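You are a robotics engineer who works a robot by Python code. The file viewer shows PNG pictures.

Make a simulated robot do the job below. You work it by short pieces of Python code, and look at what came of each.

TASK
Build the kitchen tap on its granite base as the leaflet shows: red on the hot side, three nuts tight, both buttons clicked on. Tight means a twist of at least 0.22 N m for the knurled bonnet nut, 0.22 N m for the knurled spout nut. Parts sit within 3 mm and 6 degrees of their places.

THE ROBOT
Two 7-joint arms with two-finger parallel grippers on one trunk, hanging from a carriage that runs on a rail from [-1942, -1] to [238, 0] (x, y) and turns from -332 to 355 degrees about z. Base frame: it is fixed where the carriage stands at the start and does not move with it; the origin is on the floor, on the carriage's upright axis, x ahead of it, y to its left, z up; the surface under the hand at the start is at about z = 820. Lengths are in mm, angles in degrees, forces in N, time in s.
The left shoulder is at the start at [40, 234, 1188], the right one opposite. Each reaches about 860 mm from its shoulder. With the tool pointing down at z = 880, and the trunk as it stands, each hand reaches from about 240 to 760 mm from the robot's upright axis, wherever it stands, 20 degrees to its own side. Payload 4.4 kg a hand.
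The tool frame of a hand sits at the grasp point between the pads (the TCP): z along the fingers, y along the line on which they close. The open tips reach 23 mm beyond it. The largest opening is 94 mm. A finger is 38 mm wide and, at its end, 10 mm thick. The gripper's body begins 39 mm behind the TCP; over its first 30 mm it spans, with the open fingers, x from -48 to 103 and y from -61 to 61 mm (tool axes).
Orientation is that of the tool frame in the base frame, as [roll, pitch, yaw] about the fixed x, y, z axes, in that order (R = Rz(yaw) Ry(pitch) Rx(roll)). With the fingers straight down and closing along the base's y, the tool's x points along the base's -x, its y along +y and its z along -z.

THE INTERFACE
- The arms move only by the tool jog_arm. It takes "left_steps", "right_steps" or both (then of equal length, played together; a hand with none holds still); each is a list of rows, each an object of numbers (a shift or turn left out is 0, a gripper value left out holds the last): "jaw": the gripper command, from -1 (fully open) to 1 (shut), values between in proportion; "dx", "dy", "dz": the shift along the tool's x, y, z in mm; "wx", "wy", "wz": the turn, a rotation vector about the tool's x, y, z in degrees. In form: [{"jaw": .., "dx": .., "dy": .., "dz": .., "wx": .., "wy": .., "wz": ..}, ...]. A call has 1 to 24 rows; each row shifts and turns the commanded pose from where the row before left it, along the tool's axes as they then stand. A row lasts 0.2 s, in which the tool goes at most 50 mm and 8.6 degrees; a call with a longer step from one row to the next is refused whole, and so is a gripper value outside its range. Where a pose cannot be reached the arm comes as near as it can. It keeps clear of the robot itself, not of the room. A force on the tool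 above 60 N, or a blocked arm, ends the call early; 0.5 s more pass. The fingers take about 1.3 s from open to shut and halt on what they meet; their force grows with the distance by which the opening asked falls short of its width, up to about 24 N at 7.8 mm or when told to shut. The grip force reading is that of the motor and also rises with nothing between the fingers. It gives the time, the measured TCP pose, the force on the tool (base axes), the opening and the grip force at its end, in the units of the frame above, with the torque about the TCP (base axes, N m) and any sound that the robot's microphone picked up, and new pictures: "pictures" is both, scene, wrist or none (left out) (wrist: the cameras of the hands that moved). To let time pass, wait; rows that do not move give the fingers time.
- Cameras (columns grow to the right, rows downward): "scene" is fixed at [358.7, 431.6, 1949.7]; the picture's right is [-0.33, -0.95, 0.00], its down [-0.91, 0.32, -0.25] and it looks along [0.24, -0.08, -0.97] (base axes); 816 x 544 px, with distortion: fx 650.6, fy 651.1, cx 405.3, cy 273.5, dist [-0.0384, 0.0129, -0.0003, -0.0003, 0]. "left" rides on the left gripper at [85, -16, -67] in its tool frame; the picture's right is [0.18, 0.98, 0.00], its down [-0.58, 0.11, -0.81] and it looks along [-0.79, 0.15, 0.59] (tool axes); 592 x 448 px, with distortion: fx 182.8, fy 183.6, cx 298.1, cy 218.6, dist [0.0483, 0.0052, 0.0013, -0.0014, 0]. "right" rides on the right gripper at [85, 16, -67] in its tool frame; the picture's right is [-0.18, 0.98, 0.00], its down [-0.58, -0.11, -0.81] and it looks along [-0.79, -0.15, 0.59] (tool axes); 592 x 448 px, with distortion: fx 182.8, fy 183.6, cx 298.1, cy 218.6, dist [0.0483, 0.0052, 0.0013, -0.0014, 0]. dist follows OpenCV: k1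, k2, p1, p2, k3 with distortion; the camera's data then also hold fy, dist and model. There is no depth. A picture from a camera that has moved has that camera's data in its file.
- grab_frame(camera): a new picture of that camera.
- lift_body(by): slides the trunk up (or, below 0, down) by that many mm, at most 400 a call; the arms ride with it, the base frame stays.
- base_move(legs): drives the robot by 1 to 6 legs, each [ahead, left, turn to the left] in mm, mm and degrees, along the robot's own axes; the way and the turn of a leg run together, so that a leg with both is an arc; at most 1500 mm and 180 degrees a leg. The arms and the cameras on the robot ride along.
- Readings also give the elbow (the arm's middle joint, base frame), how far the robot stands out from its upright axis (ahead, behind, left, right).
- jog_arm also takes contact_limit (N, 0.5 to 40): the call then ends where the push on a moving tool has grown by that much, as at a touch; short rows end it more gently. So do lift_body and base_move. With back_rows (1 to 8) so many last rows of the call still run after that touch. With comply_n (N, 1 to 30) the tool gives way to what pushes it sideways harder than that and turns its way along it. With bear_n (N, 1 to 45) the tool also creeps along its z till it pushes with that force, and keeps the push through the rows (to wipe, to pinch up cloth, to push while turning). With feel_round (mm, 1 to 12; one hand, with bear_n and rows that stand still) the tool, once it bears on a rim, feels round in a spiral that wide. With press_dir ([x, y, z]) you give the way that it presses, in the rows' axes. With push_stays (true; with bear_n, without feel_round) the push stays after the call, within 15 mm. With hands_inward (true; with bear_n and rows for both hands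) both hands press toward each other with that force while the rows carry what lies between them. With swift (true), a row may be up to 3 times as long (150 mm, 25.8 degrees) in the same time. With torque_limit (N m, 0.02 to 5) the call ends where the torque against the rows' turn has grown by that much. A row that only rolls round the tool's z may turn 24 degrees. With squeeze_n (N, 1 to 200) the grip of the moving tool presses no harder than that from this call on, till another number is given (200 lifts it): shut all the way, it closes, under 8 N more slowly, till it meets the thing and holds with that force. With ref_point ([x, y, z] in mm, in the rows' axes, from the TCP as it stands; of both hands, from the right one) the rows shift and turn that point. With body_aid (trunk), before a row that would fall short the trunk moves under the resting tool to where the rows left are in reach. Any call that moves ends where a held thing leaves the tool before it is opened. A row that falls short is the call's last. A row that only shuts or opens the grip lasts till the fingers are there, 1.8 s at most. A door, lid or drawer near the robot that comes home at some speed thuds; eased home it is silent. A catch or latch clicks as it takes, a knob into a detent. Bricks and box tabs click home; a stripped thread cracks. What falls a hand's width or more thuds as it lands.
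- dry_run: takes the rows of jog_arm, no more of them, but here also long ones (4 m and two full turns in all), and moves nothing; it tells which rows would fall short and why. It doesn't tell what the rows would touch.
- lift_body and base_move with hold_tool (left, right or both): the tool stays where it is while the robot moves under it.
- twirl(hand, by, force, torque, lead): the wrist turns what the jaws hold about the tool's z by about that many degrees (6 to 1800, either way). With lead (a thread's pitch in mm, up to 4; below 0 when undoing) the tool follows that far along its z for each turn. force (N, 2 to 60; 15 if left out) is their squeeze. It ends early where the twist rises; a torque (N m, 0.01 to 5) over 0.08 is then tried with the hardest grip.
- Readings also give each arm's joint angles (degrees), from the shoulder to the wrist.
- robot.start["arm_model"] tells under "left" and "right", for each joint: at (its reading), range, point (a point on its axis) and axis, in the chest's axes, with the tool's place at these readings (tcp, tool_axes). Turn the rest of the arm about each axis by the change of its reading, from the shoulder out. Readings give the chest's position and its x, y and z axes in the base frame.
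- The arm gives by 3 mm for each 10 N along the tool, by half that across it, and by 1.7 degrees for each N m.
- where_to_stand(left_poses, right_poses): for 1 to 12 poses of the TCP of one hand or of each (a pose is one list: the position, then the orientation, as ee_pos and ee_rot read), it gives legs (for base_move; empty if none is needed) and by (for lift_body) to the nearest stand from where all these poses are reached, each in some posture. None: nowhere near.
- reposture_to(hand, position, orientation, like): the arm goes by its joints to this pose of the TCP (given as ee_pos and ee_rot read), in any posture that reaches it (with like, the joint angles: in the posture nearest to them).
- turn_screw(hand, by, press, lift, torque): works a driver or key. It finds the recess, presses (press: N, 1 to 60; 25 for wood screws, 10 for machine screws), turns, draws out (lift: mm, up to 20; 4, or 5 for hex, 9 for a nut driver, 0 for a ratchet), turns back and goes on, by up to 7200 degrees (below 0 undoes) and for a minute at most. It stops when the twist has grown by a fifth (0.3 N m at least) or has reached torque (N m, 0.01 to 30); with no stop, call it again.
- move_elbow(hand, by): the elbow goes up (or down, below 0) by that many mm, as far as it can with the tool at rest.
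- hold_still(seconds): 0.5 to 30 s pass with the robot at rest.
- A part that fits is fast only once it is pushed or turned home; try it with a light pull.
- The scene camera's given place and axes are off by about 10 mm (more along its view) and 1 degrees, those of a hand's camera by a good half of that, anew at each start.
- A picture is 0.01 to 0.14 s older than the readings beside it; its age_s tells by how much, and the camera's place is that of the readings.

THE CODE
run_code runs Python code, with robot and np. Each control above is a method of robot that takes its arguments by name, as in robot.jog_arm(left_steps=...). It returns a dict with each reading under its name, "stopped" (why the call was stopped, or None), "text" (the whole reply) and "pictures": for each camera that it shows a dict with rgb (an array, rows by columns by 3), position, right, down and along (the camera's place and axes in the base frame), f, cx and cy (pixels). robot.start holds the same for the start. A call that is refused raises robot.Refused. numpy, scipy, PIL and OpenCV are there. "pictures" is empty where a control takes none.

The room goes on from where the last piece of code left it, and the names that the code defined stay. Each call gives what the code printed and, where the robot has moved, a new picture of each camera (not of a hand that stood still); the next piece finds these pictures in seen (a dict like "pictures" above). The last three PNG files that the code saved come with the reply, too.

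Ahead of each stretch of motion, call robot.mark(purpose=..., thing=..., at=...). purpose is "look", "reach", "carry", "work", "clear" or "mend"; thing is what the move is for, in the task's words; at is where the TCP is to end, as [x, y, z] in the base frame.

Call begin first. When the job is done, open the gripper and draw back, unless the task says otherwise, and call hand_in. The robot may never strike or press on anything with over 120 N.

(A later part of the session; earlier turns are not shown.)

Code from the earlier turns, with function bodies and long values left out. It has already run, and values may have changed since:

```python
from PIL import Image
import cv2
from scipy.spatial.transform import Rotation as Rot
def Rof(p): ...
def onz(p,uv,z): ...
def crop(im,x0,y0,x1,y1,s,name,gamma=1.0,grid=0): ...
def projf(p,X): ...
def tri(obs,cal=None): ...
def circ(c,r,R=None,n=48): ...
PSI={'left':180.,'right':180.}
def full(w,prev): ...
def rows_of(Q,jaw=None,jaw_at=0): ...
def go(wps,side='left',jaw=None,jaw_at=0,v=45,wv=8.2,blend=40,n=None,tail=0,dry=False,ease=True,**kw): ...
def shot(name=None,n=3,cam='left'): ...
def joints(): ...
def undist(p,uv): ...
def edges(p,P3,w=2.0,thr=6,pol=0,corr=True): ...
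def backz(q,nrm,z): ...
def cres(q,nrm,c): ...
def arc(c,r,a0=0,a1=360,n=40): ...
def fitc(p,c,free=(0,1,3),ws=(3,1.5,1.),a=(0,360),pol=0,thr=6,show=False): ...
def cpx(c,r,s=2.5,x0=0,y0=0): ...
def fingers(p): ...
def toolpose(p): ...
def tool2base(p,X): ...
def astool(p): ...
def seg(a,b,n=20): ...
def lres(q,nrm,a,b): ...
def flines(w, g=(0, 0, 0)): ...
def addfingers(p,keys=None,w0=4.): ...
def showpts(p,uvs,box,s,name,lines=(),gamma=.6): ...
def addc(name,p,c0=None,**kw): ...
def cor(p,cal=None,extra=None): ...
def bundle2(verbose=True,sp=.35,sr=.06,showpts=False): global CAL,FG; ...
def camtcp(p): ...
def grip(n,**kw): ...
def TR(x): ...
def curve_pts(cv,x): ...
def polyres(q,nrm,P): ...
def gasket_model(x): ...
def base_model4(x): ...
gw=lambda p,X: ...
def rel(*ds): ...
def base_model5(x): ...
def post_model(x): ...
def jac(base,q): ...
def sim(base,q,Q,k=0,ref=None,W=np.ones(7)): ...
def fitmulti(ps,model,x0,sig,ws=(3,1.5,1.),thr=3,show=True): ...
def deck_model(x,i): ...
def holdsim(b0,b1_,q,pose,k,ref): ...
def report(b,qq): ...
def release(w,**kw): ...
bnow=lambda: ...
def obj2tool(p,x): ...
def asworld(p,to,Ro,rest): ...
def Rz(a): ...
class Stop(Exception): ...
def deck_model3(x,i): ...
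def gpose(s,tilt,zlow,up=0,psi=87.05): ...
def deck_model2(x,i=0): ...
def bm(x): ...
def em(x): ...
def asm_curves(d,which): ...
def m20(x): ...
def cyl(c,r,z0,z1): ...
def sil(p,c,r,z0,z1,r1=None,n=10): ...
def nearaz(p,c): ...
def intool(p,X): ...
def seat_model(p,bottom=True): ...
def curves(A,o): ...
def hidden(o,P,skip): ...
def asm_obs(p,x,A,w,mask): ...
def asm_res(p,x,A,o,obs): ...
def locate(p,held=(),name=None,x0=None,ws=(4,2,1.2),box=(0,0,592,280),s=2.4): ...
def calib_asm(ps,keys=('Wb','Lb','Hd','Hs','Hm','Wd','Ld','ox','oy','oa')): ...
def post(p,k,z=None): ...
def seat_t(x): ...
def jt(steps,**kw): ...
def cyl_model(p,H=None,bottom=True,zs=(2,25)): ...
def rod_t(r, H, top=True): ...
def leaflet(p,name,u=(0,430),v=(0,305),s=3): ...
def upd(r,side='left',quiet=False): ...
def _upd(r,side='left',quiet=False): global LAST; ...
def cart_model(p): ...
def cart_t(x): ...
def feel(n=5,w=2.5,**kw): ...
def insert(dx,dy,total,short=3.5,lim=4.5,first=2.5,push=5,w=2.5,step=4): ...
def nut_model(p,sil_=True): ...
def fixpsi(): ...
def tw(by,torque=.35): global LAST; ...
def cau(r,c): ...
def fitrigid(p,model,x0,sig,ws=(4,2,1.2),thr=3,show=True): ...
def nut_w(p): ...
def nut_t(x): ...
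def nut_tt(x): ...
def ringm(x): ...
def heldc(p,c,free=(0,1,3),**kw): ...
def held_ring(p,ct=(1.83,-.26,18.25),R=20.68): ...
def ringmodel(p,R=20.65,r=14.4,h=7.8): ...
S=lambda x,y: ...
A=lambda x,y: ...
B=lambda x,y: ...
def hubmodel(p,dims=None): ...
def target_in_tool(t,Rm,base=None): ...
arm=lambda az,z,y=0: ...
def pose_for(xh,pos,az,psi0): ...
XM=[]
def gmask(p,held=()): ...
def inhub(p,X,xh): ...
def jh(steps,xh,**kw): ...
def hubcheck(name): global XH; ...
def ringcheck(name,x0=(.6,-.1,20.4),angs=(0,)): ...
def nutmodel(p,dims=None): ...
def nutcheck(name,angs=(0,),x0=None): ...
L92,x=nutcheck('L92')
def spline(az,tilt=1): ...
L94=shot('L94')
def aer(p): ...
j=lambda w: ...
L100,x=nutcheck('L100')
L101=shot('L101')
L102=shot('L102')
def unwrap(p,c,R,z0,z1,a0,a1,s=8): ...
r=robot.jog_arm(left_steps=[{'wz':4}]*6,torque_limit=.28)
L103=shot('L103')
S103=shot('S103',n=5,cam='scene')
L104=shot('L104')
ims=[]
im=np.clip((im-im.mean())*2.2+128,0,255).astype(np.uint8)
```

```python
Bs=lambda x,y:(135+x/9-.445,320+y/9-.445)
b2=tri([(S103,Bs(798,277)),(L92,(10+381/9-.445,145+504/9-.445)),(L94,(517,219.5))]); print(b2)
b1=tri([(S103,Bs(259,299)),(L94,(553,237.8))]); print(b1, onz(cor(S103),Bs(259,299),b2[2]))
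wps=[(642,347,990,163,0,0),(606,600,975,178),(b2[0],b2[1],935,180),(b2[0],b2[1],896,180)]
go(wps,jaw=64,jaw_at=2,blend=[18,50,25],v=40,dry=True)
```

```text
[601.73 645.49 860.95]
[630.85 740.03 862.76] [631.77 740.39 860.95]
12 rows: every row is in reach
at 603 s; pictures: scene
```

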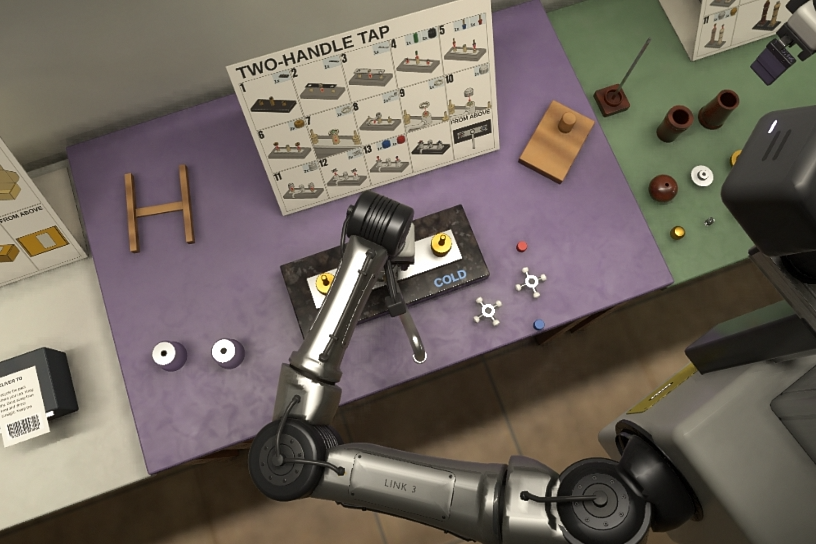

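```python
robot.mark(purpose='reach',thing='first bell',at=[601.7,645.5,862])
go(wps,jaw=64,jaw_at=2,blend=[18,50,25],v=40); joints()
L105=shot('L105')
c,u=fitc(L105,[b2[0],b2[1],861,19.5],ws=(6,3,1.5,1),thr=3,show=True); c2,u2=fitc(L105,[c[0],c[1],861,5.2],ws=(3,1.5,1),thr=3,show=True); print(intool(L105,c[:3]))
az=nearaz(L105,c[:3]); cb,ub=fitc(L105,[c[0],c[1],821,26.],free=(3,),a=(az-60,az+60),ws=(3,1.5),thr=2,show=True)
showpts(L105,[u,u2,ub],(230,70,370,220),7,'a.png',[circ(c[:3],c[3]),circ(c2[:3],c2[3]),circ(cb[:3],cb[3])])
```

```text
t 606.1 [603.9 644.  893.5 179.7  -0.    0.4] F [0.6, 0.1, -0.3] T [0.03, 0.01, -0.02] w 63.6 gf 0.1 | stop:  | 
[56.2, 64.8, -62.2, 79.0, 77.5, -84.2, -4.0] elbow [282.2, 595.0, 1096.3] chest [232.8, -0.9, 1186.5] [237.6, -1.2, 14.8]
fit [602.15 644.5  861.    19.18] n 40 / 41 rms 0.10
fit [602.09 644.62 861.     5.5 ] n 38 / 38 rms 0.16
[ 2.21  1.88 33.43]
fit [602.15 644.5  821.    27.  ] n 38 / 41 rms 0.32
at 606 s; pictures: scene, left, a.png
```

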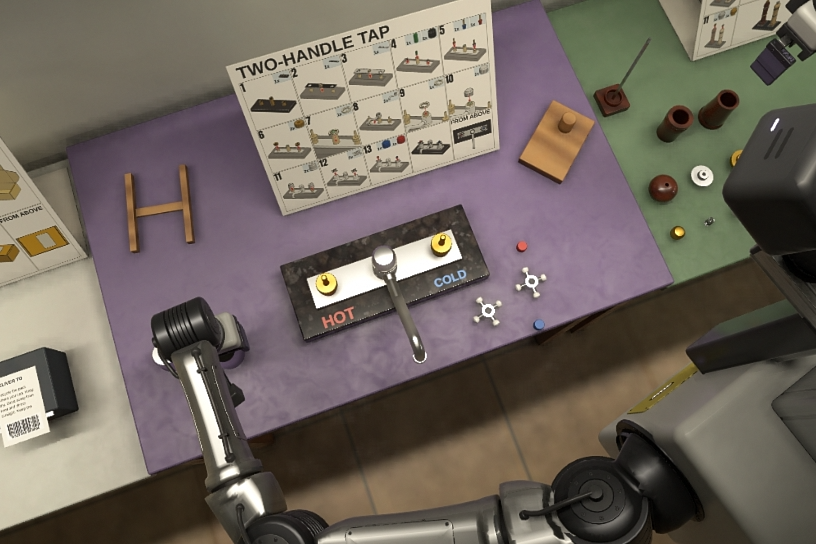

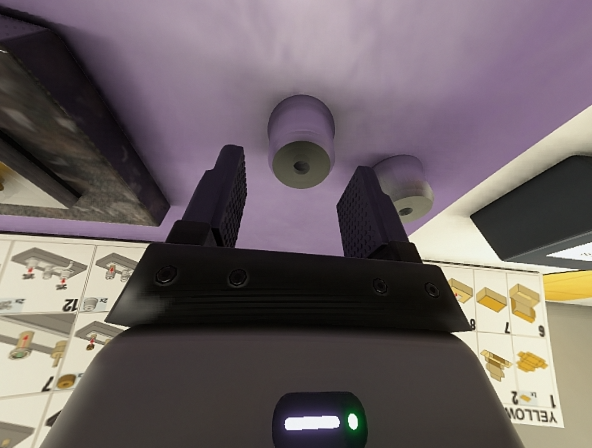

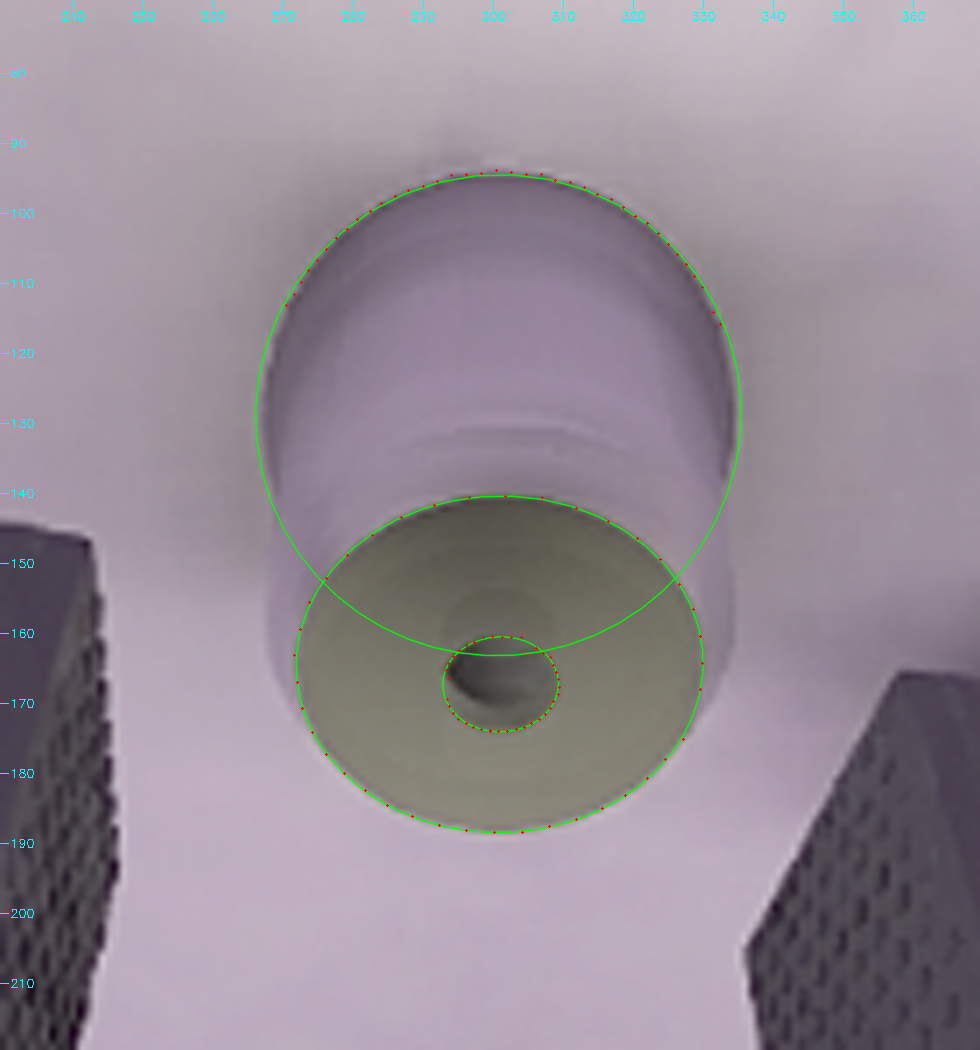

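```python
jt([(2.0,2.0,32.5,3)])
L106=shot('L106')
def bellmodel(p,dims=None):
    def model(x):
        r,rh,Rb,h=x[5:9] if dims is None else dims
        Rm=Rot.from_euler('xy',x[3:5],degrees=True).as_matrix()
        f=lambda P: tool2base(p,P@Rm.T+x[:3])
        cam=Rm.T@(intool(p,cor(p)['position'])-x[:3]); az=np.degrees(np.arctan2(cam[1],cam[0]))
        return [(f(arc([0,0,0],r)),0),(f(arc([0,0,0],rh,n=24)),0),(f(arc([0,0,h],Rb,az-65,az+65,24)),0)]
    return model
M=bellmodel(L105); x5,U=fitrigid(L105,M,[2.2,1.9,33.43,0,0,19.2,5.5,26.5,41],[2,2,.01,.4,.4,1,1,2,3],ws=(2,1.5,1.2),thr=2)
BD=x5[5:9].copy()
M=bellmodel(L106,BD); x6,U=fitrigid(L106,M,[0,0,1,0,0],[3,3,3,.5,.5],ws=(5,3,1.5,1.2),thr=2)
print(tool2base(L105,x5[:3]),tool2base(L106,x6[:3]))
grip(16)
L107=shot('L107'); M=bellmodel(L107,BD); x7,U=fitrigid(L107,M,[x6[0],-.15,x6[2],0,0],[2,2,1,2,2],ws=(3,1.5,1.2),thr=2)
showpts(L107,U,(230,100,370,250),7,'a.png',[P for P,_ in M(x7)])
```

```text
t 607.2 [603.1 645.6 862.8 179.7  -0.    0.4] F [0.1, -0.2, -0.6] T [0.01, -0.01, 0.02] w 63.6 gf 0.0 | stop:  | 
rigid [ 2.24  1.95 33.43 -0.2   0.04 19.21  5.51 26.28 42.12] n 89 / 90 rms 0.17
rigid [ 0.14 -1.01  1.81 -0.18  0.01] n 87 / 90 rms 0.16
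[602.13 644.57 861.  ] [601.09 646.08 861.2 ]
t 608.5 [603.2 645.6 862.9 179.7  -0.    0.4] F [-0.1, 0.1, -0.1] T [0.0, -0.03, -0.02] w 46.3 gf 13.5 | stop:  | 
rigid [ 0.13 -0.13  1.78 -0.48  0.02] n 89 / 91 rms 0.12
at 609 s; pictures: scene, left, a.png
```

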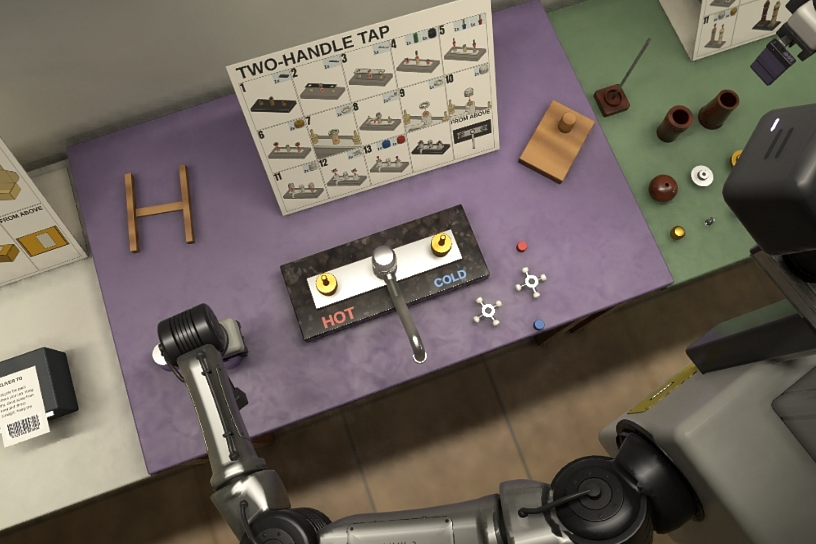

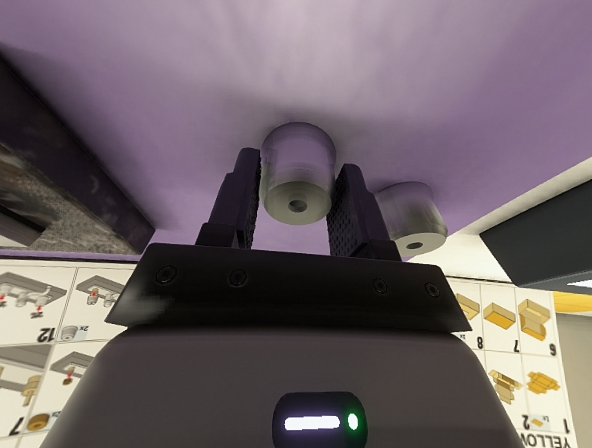

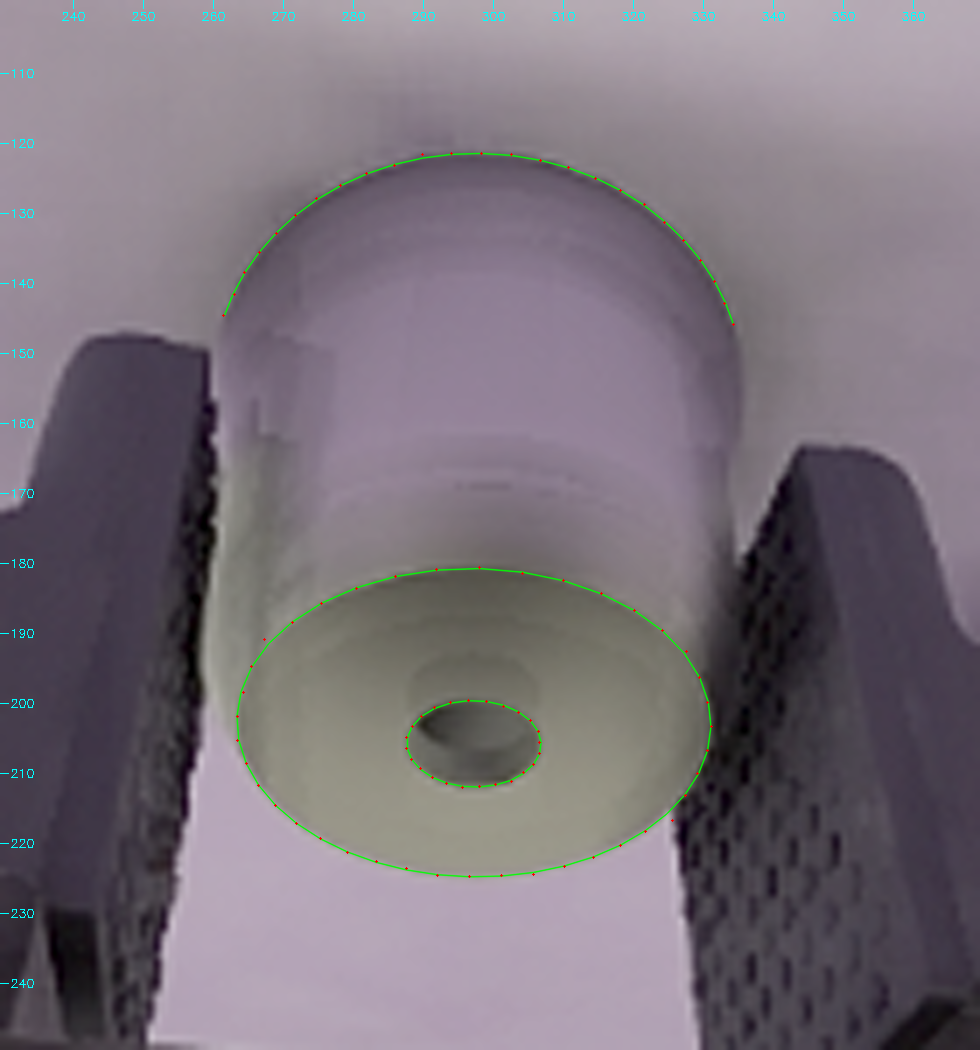

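```python
def silfit(p,x,z0,z1,R0,R1):
    c=tool2base(p,x[:3])
    def model(v): return [(P,0) for P in sil(p,c,v[0],c[2]-z0,c[2]-z1,v[1],n=16)]
    v,U=fitrigid(p,model,[R0,R1],[2,2],ws=(2,1.2),thr=1.5); return v,U,model
v,U,model=silfit(L106,x6,8,21,22.3,23.2)
showpts(L106,U,(230,100,370,250),7,'a.png',[P for P,_ in model(v)],gamma=.8)
v,U,model=silfit(L105,x5,8,21,22.3,23.2)
# second bell seen from both heights and the scene: top height by triangulating hole centres
for p in (L105,L106,S103):
    c,u=fitc(p,[631.5,740.3,861.5,19.2],ws=(4,2,1),thr=3,show=True)
for z in (860,862,864):
    print(z,[fitc(p,[601.7,645.5,z,19.2],ws=(3,2,1),thr=3)[0].round(1) for p in (L105,L106,L92,S103)])
```

```text
rigid [22.86 23.17] n 28 / 30 rms 0.27
rigid [22.89 23.49] n 32 / 32 rms 0.26
fit [631.37 740.54 861.5   19.06] n 26 / 26 rms 0.18
fit [631.22 741.69 861.5   19.76] n 23 / 25 rms 0.27
fit [631.34 740.23 861.5   19.13] n 41 / 41 rms 0.10
860 [array([602.9, 644.7, 860. ,  19.4]), array([602.5, 646.2, 860. ,  19.5]), array([601.9, 644.1, 860. ,  18.8]), array([602.3, 645.5, 860. ,  19.2])]
862 [array([601.4, 644.4, 862. ,  19. ]), array([600.1, 645.9, 862. ,  19. ]), array([603.5, 640.1, 862. ,  18.6]), array([601.9, 645.1, 862. ,  19.2])]
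864 [array([599.8, 644.1, 864. ,  18.6]), array([597.8, 645.5, 864. ,  18.4]), array([605.1, 636. , 864. ,  18.3]), array([601.5, 644.6, 864. ,  19.2])]
at 609 s; pictures: a.png
```

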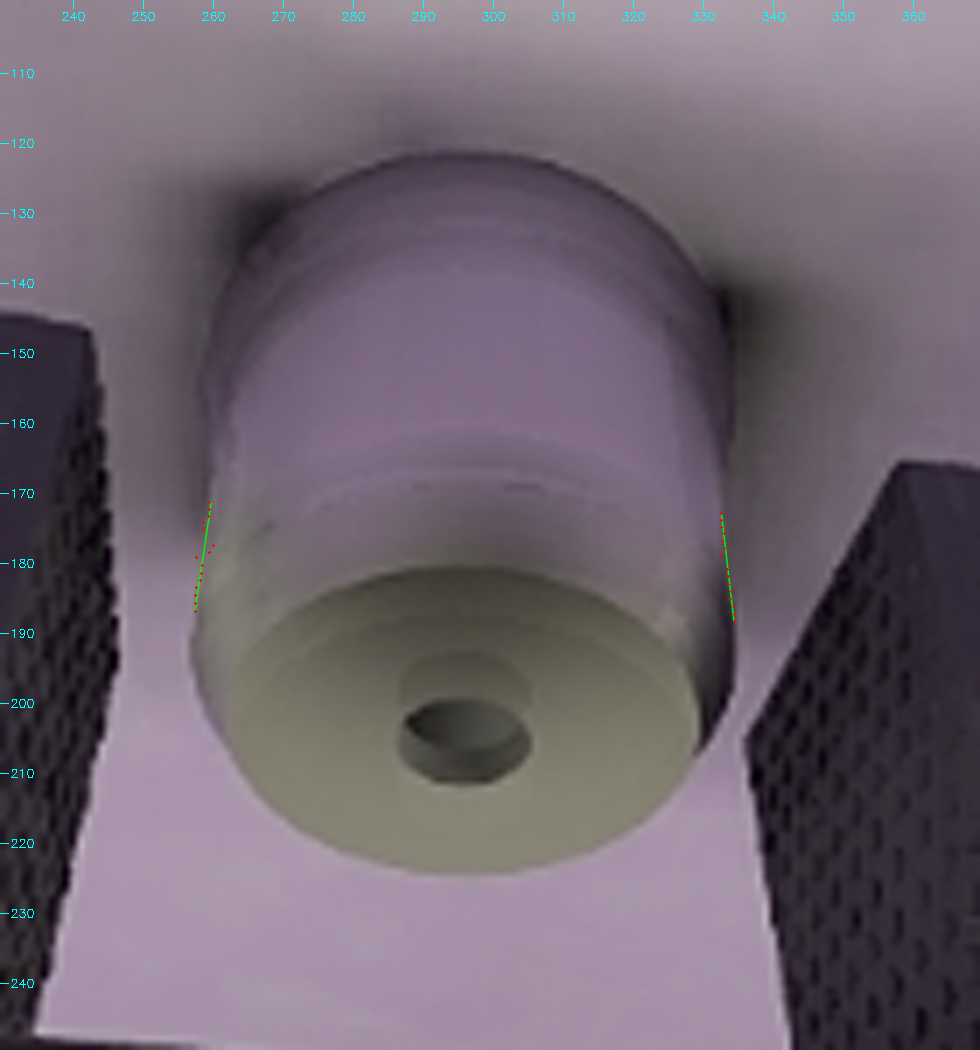

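```python
robot.mark(purpose='carry',thing='first bell',at=[643.7,243.7,909])
XB=x7.copy()
wps=[(606,632,985,180,0,0),(635,440,1012,180),(643.7,243.7,1008,180),(643.7,243.7,947,180)]
go(wps,blend=[60,60,18],v=42); joints()
def spoutmask(p):
    out=[]
    pr=[(20,890),(61,896),(100,918),(140,940),(160,942),(168,925),(168,905)]
    q=cor(p)
    for (a,za),(b,zb) in zip(pr[:-1],pr[1:]):
        P=np.array([[643.7-r+dx,345.2+dy,z+dz] for r,z in((a,za),(b,zb)) for dx in(-6,6) for dy in(-11,11) for dz in(-11,11)])
        d=(P-q['position'])@Rof(q)
        if (d[:,2]>10).all() and (np.abs(d[:,:2]/d[:,2:])<2.6).all(): out.append(intool(p,P))
    return out
def bellcheck(name,k,angs=(0,)):
    p=shot(name); XM[:]=spoutmask(p)
    locate(p,held=[(XB[0],XB[1],24,XB[2],XB[2]+36),(XB[0],XB[1],27,XB[2]+34,XB[2]+43)],name='b.png'); XM[:]=[]
    m=post(p,k,83.7); print('stem top',intool(p,m),'deck',intool(p,post(p,k,14.06)))
    M=bellmodel(p,BD)
    res=[fitrigid(p,M,list(XB[:3])+[0,a],[1.5,1,1,2,6],ws=(3,2,1.2),thr=2,show=False) for a in angs]
    x,U=max(res,key=lambda t:sum(len(u) for u in t[1])); print('bell',x,[sum(len(u) for u in t[1]) for t in res])
    showpts(p,U,(230,100,370,250),7,'a.png',[P for P,_ in M(x)]+[circ(m,4.4)])
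    return p,x
L108,x=bellcheck('L108','cold')
```

```text
t 610.4 [620.6 532.4 999.  179.9   0.1  -0.7] F [0.4, 1.0, 0.1] T [0.0, 0.01, 0.03] w 28.7 gf 0.1 | stop: stopped in row 8 (left hand): the held thing left the tool | heard: thud
Traceback (most recent call last):
  File "code154", line 4, in <module>
    go(wps,blend=[60,60,18],v=42); joints()
    ~~^^^^^^^^^^^^^^^^^^^^^^^^^^^
  File "code9", line 58, in go
    upd(r,side)
    ~~~^^^^^^^^
  File "code65", line 5, in upd
    if r['stopped'] and not any(s in r['stopped'] for s in OKS): raise Stop(r['stopped'])
                                                                 ^^^^^^^^^^^^^^^^^^^^^^^^
Stop: stopped in row 8 (left hand): the held thing left the tool; the commanded pose is now the measured one
at 610 s; pictures: scene, left
```

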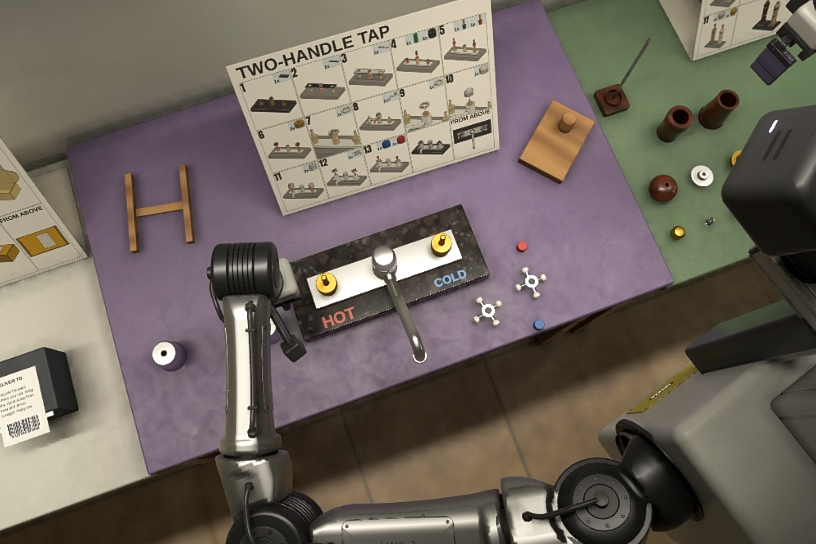

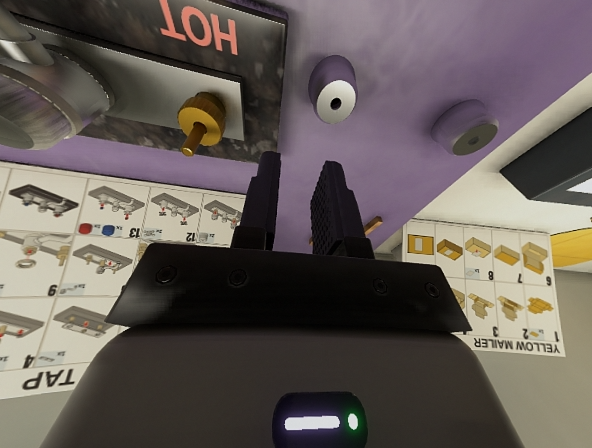

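```python
joints()
L108=shot('L108'); S108=shot('S108',n=5,cam='scene')
g=onz(cor(L108),(336,103),861); print(g)
c,u=fitc(L108,[g[0],g[1],861,19.2],ws=(4,2,1),thr=3,show=True)
M=bellmodel(L108,BD); x,U=fitrigid(L108,M,list(intool(L108,c[:3]))+[0,0],[3,3,3,3,3],ws=(3,1.5,1.2),thr=2); print(tool2base(L108,x[:3]))
showpts(L108,U,(270,30,400,140),8,'a.png',[P for P,_ in M(x)])
c1,u=fitc(S108,[631.3,740.2,861.5,19.2],ws=(4,2,1),thr=3,show=True)
locate(L108,name='b.png')
crop(L107,350,160,470,270,8,'c.png',.7)
```

```text
[65.3, 63.3, -60.5, 99.0, 79.8, -98.9, 17.1] elbow [303.8, 595.3, 1115.3] chest [233.2, -0.3, 1184.0] [237.5, -1.2, 14.8]
[617.75 570.72 861.  ]
fit [618.52 568.6  861.    19.01] n 38 / 41 rms 0.19
rigid [  2.56  36.89 139.34   0.69  -0.29] n 90 / 90 rms 0.19
[619.16 569.04 859.5 ]
fit [631.35 740.23 861.5   19.14] n 41 / 41 rms 0.10
asm [644.08 345.01 851.2   -0.05   0.03   0.02] n 83 / 83 rms 0.14
at 611 s; pictures: a.png, b.png, c.png
```

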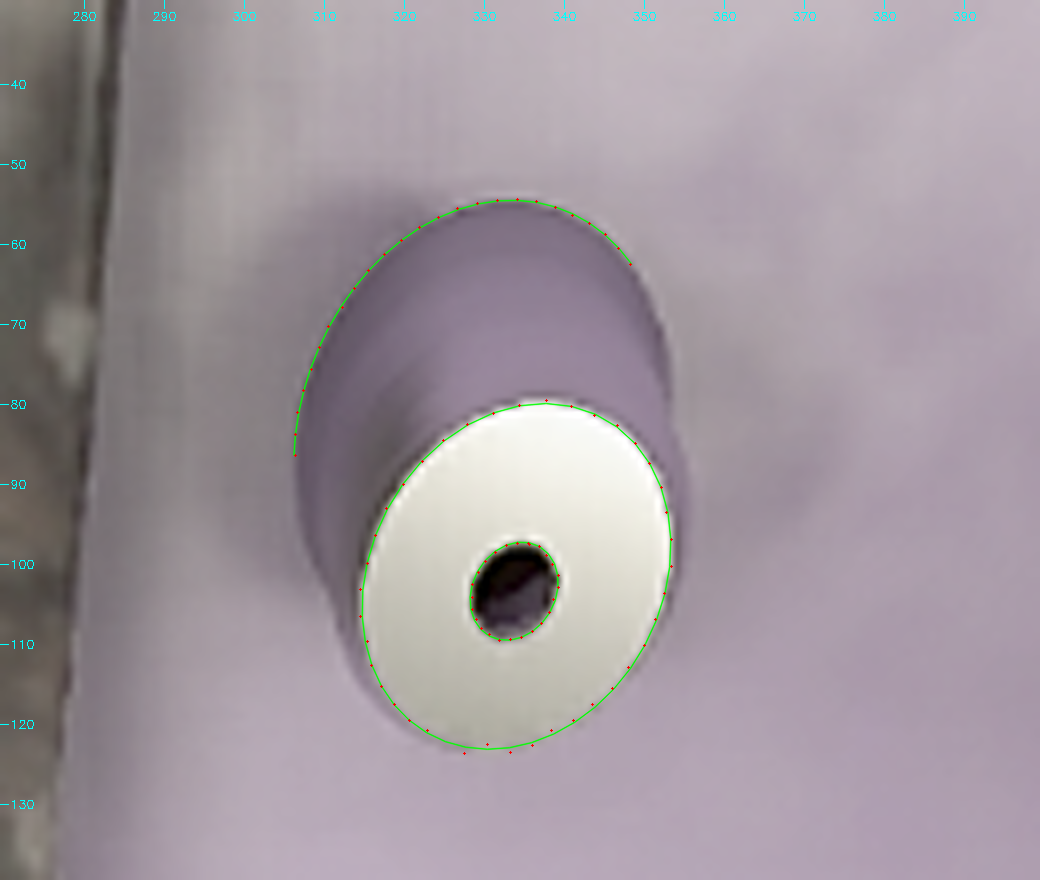

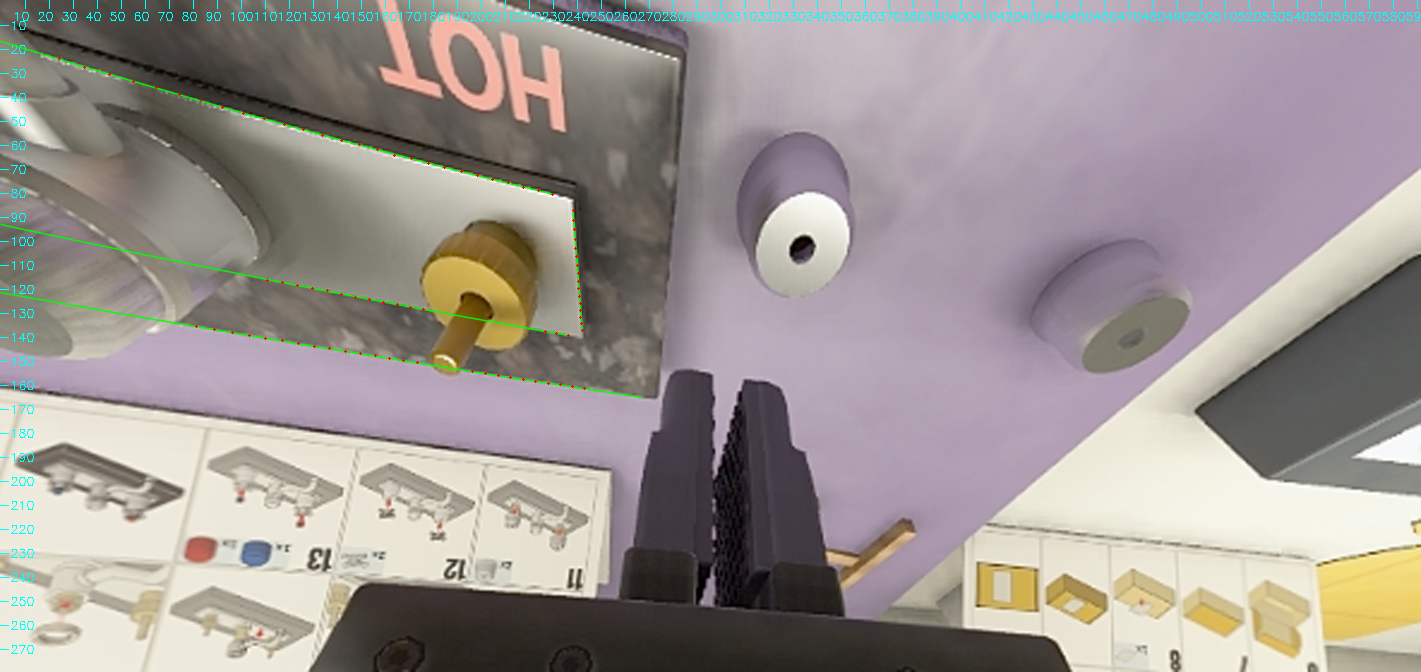

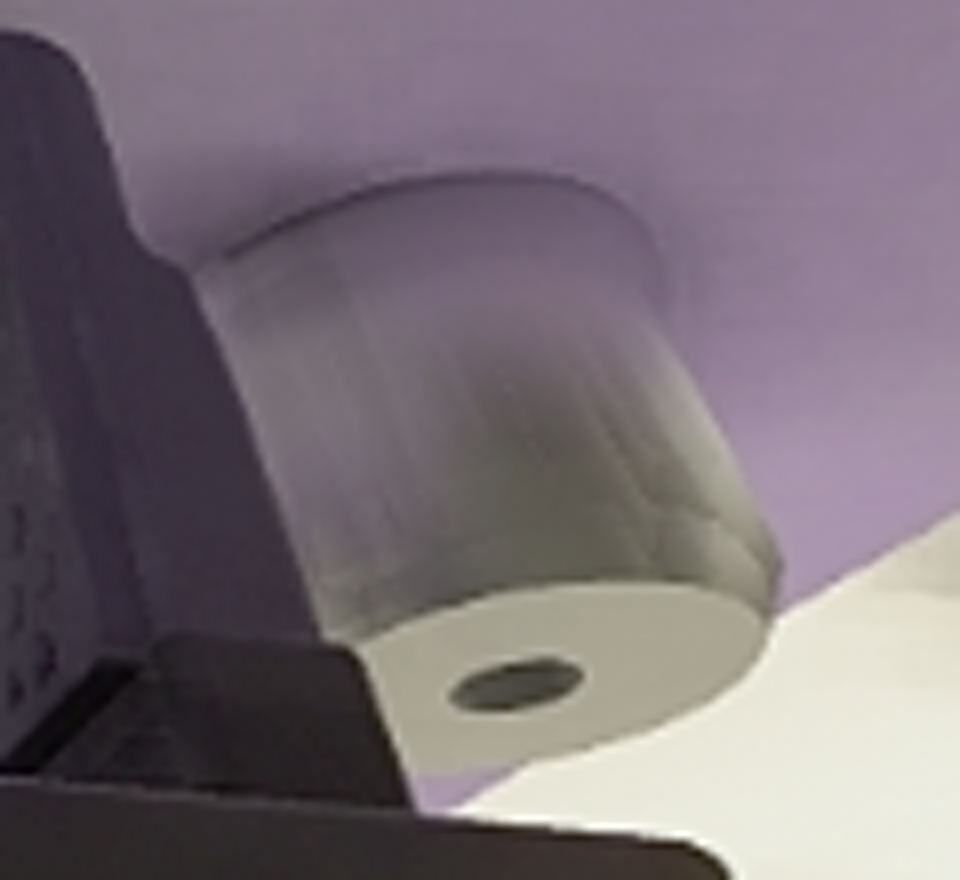

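```python
robot.mark(purpose='mend',thing='first bell',at=[619,569,856])
go([(619,569,945,180,0,0),(619,569,897,180,0,0)],jaw=62,blend=20,v=22,squeeze_n=200)
L109=shot('L109'); M=bellmodel(L109,BD); x,U=fitrigid(L109,M,list(intool(L109,[619,569,860.5]))+[0,0],[3,3,3,1,1],ws=(5,3,1.5,1.2),thr=2)
showpts(L109,U,(230,70,370,220),7,'a.png',[P for P,_ in M(x)])
```

```text
t 613.5 [621.9 566.8 895.9 180.   -0.2   0.1] F [-0.3, -0.1, -1.1] T [-0.03, 0.01, -0.01] w 62.6 gf 0.1 | stop:  | 
rigid [ 2.98  2.49 35.75 -0.11  0.19] n 90 / 90 rms 0.15
at 614 s; pictures: scene, left, a.png
```

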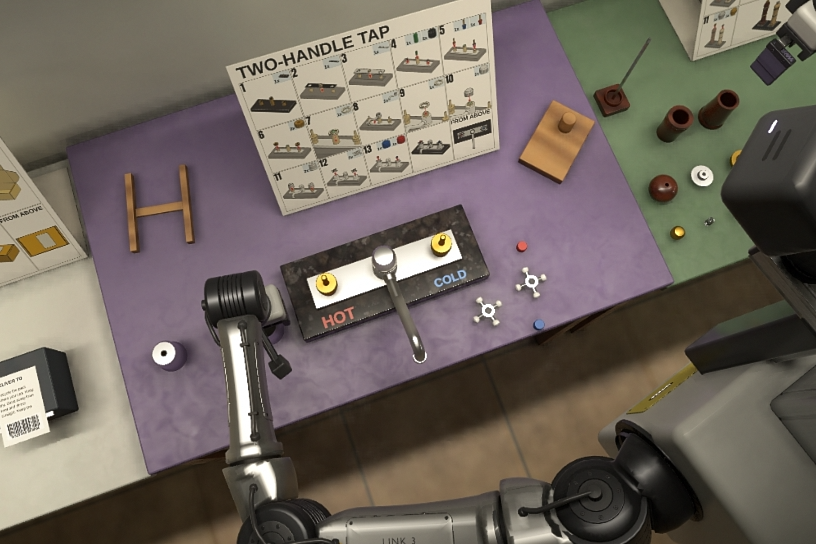

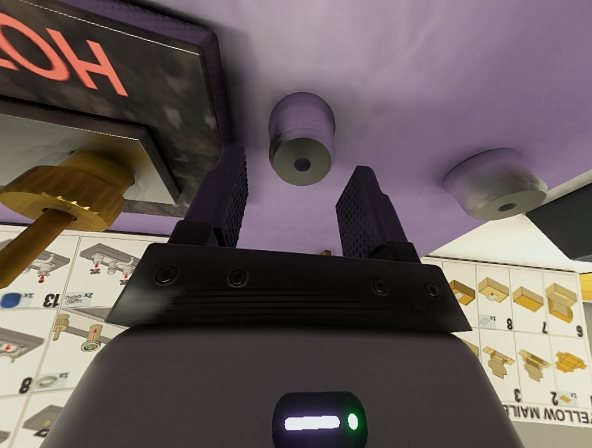

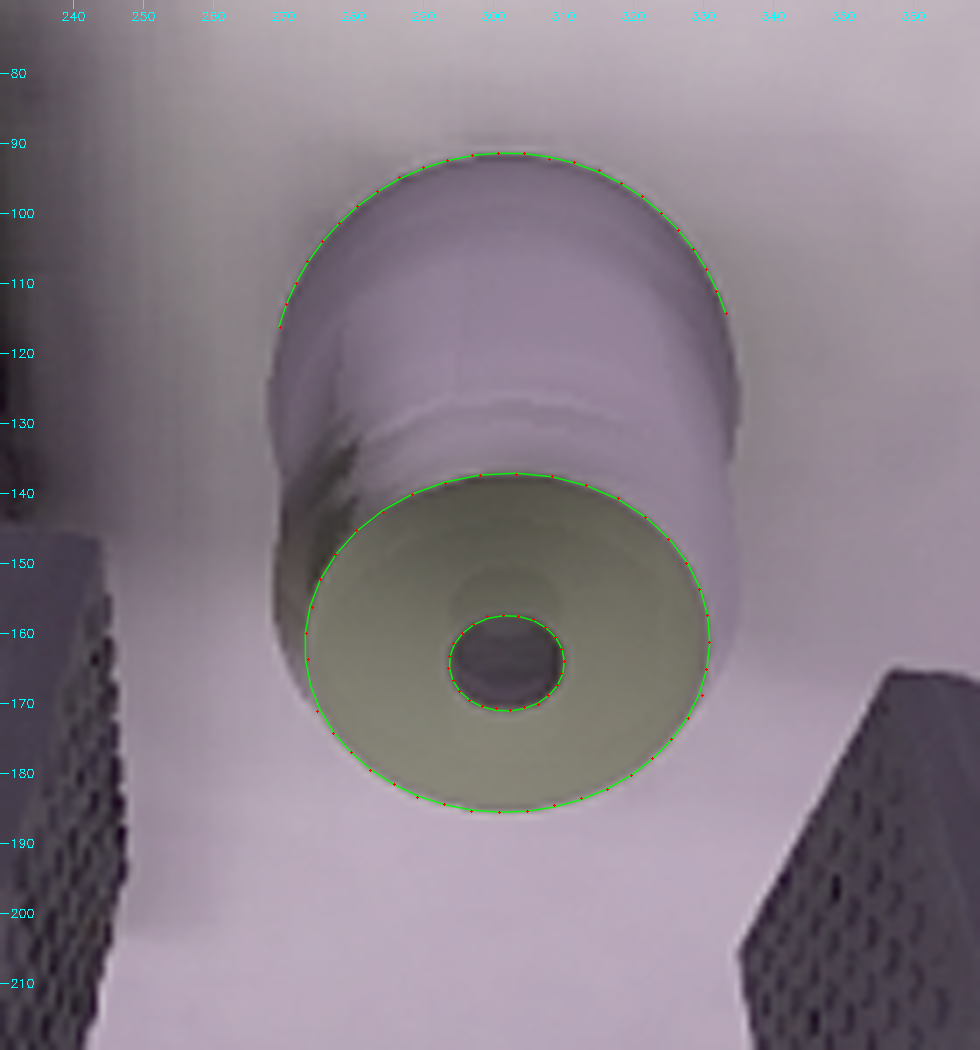

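```python
jt([(2.8,2.2,40,4)])
grip(200)
def bellfit(name,x0):
    p=shot(name); M=bellmodel(p,BD); x,U=fitrigid(p,M,x0,[2,2,4,3,5],ws=(5,3,1.5,1.2),thr=2); showpts(p,U,(230,100,370,250),7,'a.png',[P for P,_ in M(x)]); return p,x
L110,x=bellfit('L110',[0,-.15,-4.3,0,0])
r=robot.hold_still(seconds=.5); LAST=r; print(r['left_mean force'])
jt([(0,0,-8,3)])
L111,x=bellfit('L111',x)
r=robot.hold_still(seconds=2); LAST=r; print(r['left_mean force'],r['left_grip_width'],r['left_gripper_force'],r['stopped'])
L112,x=bellfit('L112',x)
```

```text
t 614.7 [618.1 568.7 855.7 180.   -0.2   0.1] F [-1.0, 0.7, 0.1] T [0.02, -0.02, 0.0] w 62.6 gf 0.1 | stop:  | 
t 616.2 [618.  568.7 855.8 180.   -0.2   0.2] F [-0.8, 0.3, 0.2] T [0.0, 0.01, 0.0] w 46.8 gf 24.0 | stop:  | 
rigid [-0.54 -0.01 -5.67 -0.1   0.22] n 90 / 90 rms 0.18
[0.02, -0.36, 0.35]
t 617.6 [617.5 570.  865.7 180.   -0.2   0.1] F [0.3, 0.4, -0.1] T [-0.01, 0.02, -0.01] w 46.8 gf 24.0 | stop:  | 
rigid [-0.54 -0.02 -5.67 -0.09  0.21] n 87 / 91 rms 0.17
[0.13, -0.03, -1.01] 46.8 23.8 None
rigid [-0.53 -0.02 -5.68 -0.12  0.2 ] n 87 / 91 rms 0.17
at 620 s; pictures: scene, left, a.png
```

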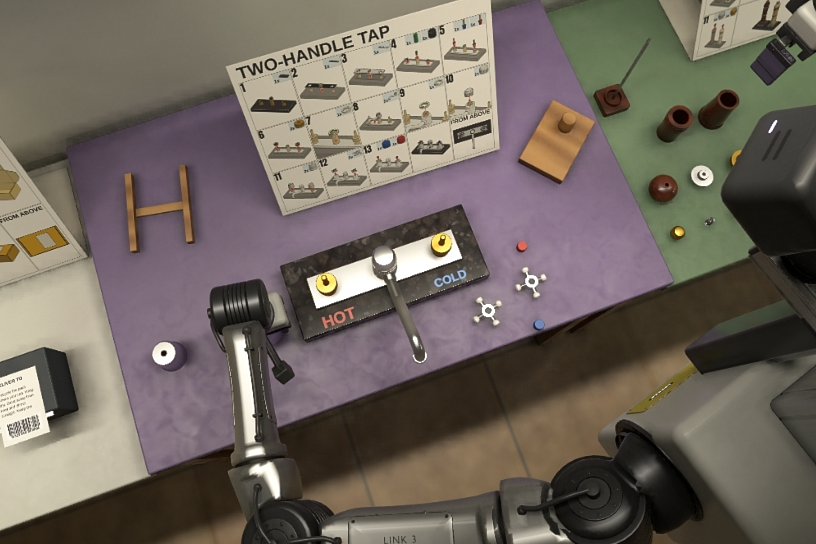

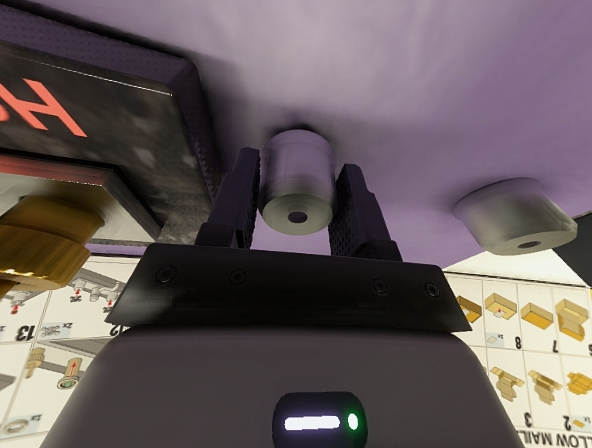

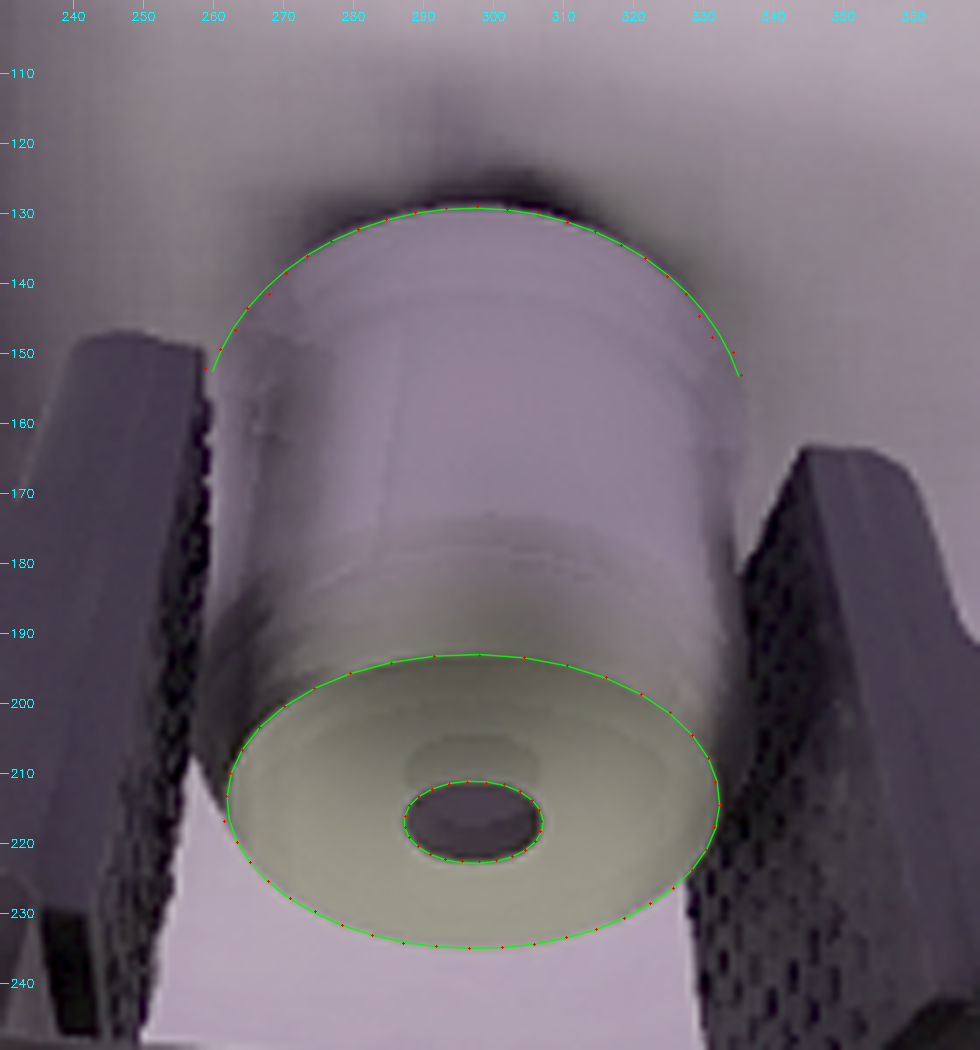

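```python
robot.mark(purpose='carry',thing='first bell',at=[643.7,446.9,901])
XB=x.copy()
wps=[(620,560,985,180,0,0),(643.4,446.9,992,180),(643.4,446.9,940,180)]
go(wps,blend=[45,16],v=24); joints()
def spoutmask(p):
    out=[]
    pr=[(20,890),(61,896),(100,918),(140,940),(160,942),(168,925),(168,905)]
    q=cor(p)
    for (a,za),(b,zb) in zip(pr[:-1],pr[1:]):
        P=np.array([[643.7-r+dx,345.2+dy,z+dz] for r,z in((a,za),(b,zb)) for dx in(-6,6) for dy in(-11,11) for dz in(-11,11)])
        d=(P-q['position'])@Rof(q)
        if (d[:,2]>10).all() and (np.abs(d[:,:2]/d[:,2:])<2.6).all(): out.append(intool(p,P))
    return out
def bellcheck(name,k,angs=(0,)):
    p=shot(name); XM[:]=spoutmask(p)
    locate(p,held=[(XB[0],XB[1],24,XB[2],XB[2]+36),(XB[0],XB[1],27,XB[2]+34,XB[2]+43)],name='b.png'); XM[:]=[]
    m=post(p,k,83.7); print('stem top',intool(p,m),'deck',intool(p,post(p,k,14.06)))
    M=bellmodel(p,BD)
    res=[fitrigid(p,M,list(XB[:3])+[0,a],[1.5,1,3,2,6],ws=(4,2,1.2),thr=2,show=False) for a in angs]
    x,U=max(res,key=lambda t:sum(len(u) for u in t[1])); print('bell',x,[sum(len(u) for u in t[1]) for t in res])
    showpts(p,U,(230,100,370,250),7,'a.png',[P for P,_ in M(x)]+[circ(m,4.4)])
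    return p,x
L113,x=bellcheck('L113','hot')
```

```text
t 622.7 [645.2 445.9 937.9 180.1   0.2  -0.1] F [-0.1, 0.9, -1.1] T [-0.01, -0.02, 0.02] w 46.8 gf 23.4 | stop:  | 
[61.1, 55.0, -63.9, 102.6, 74.7, -95.4, 28.3] elbow [345.8, 572.9, 1079.2] chest [233.9, 0.7, 1182.7] [237.6, -1.2, 14.8]
asm [644.39 345.23 850.69  -0.09   0.02  -0.03] n 61 / 61 rms 0.15
stem top [1.08 0.77 3.68] deck [ 0.66  0.61 73.32]
bell [-0.57 -0.02 -5.67 -0.29  0.26] [90]
at 623 s; pictures: scene, left, b.png, a.png
```

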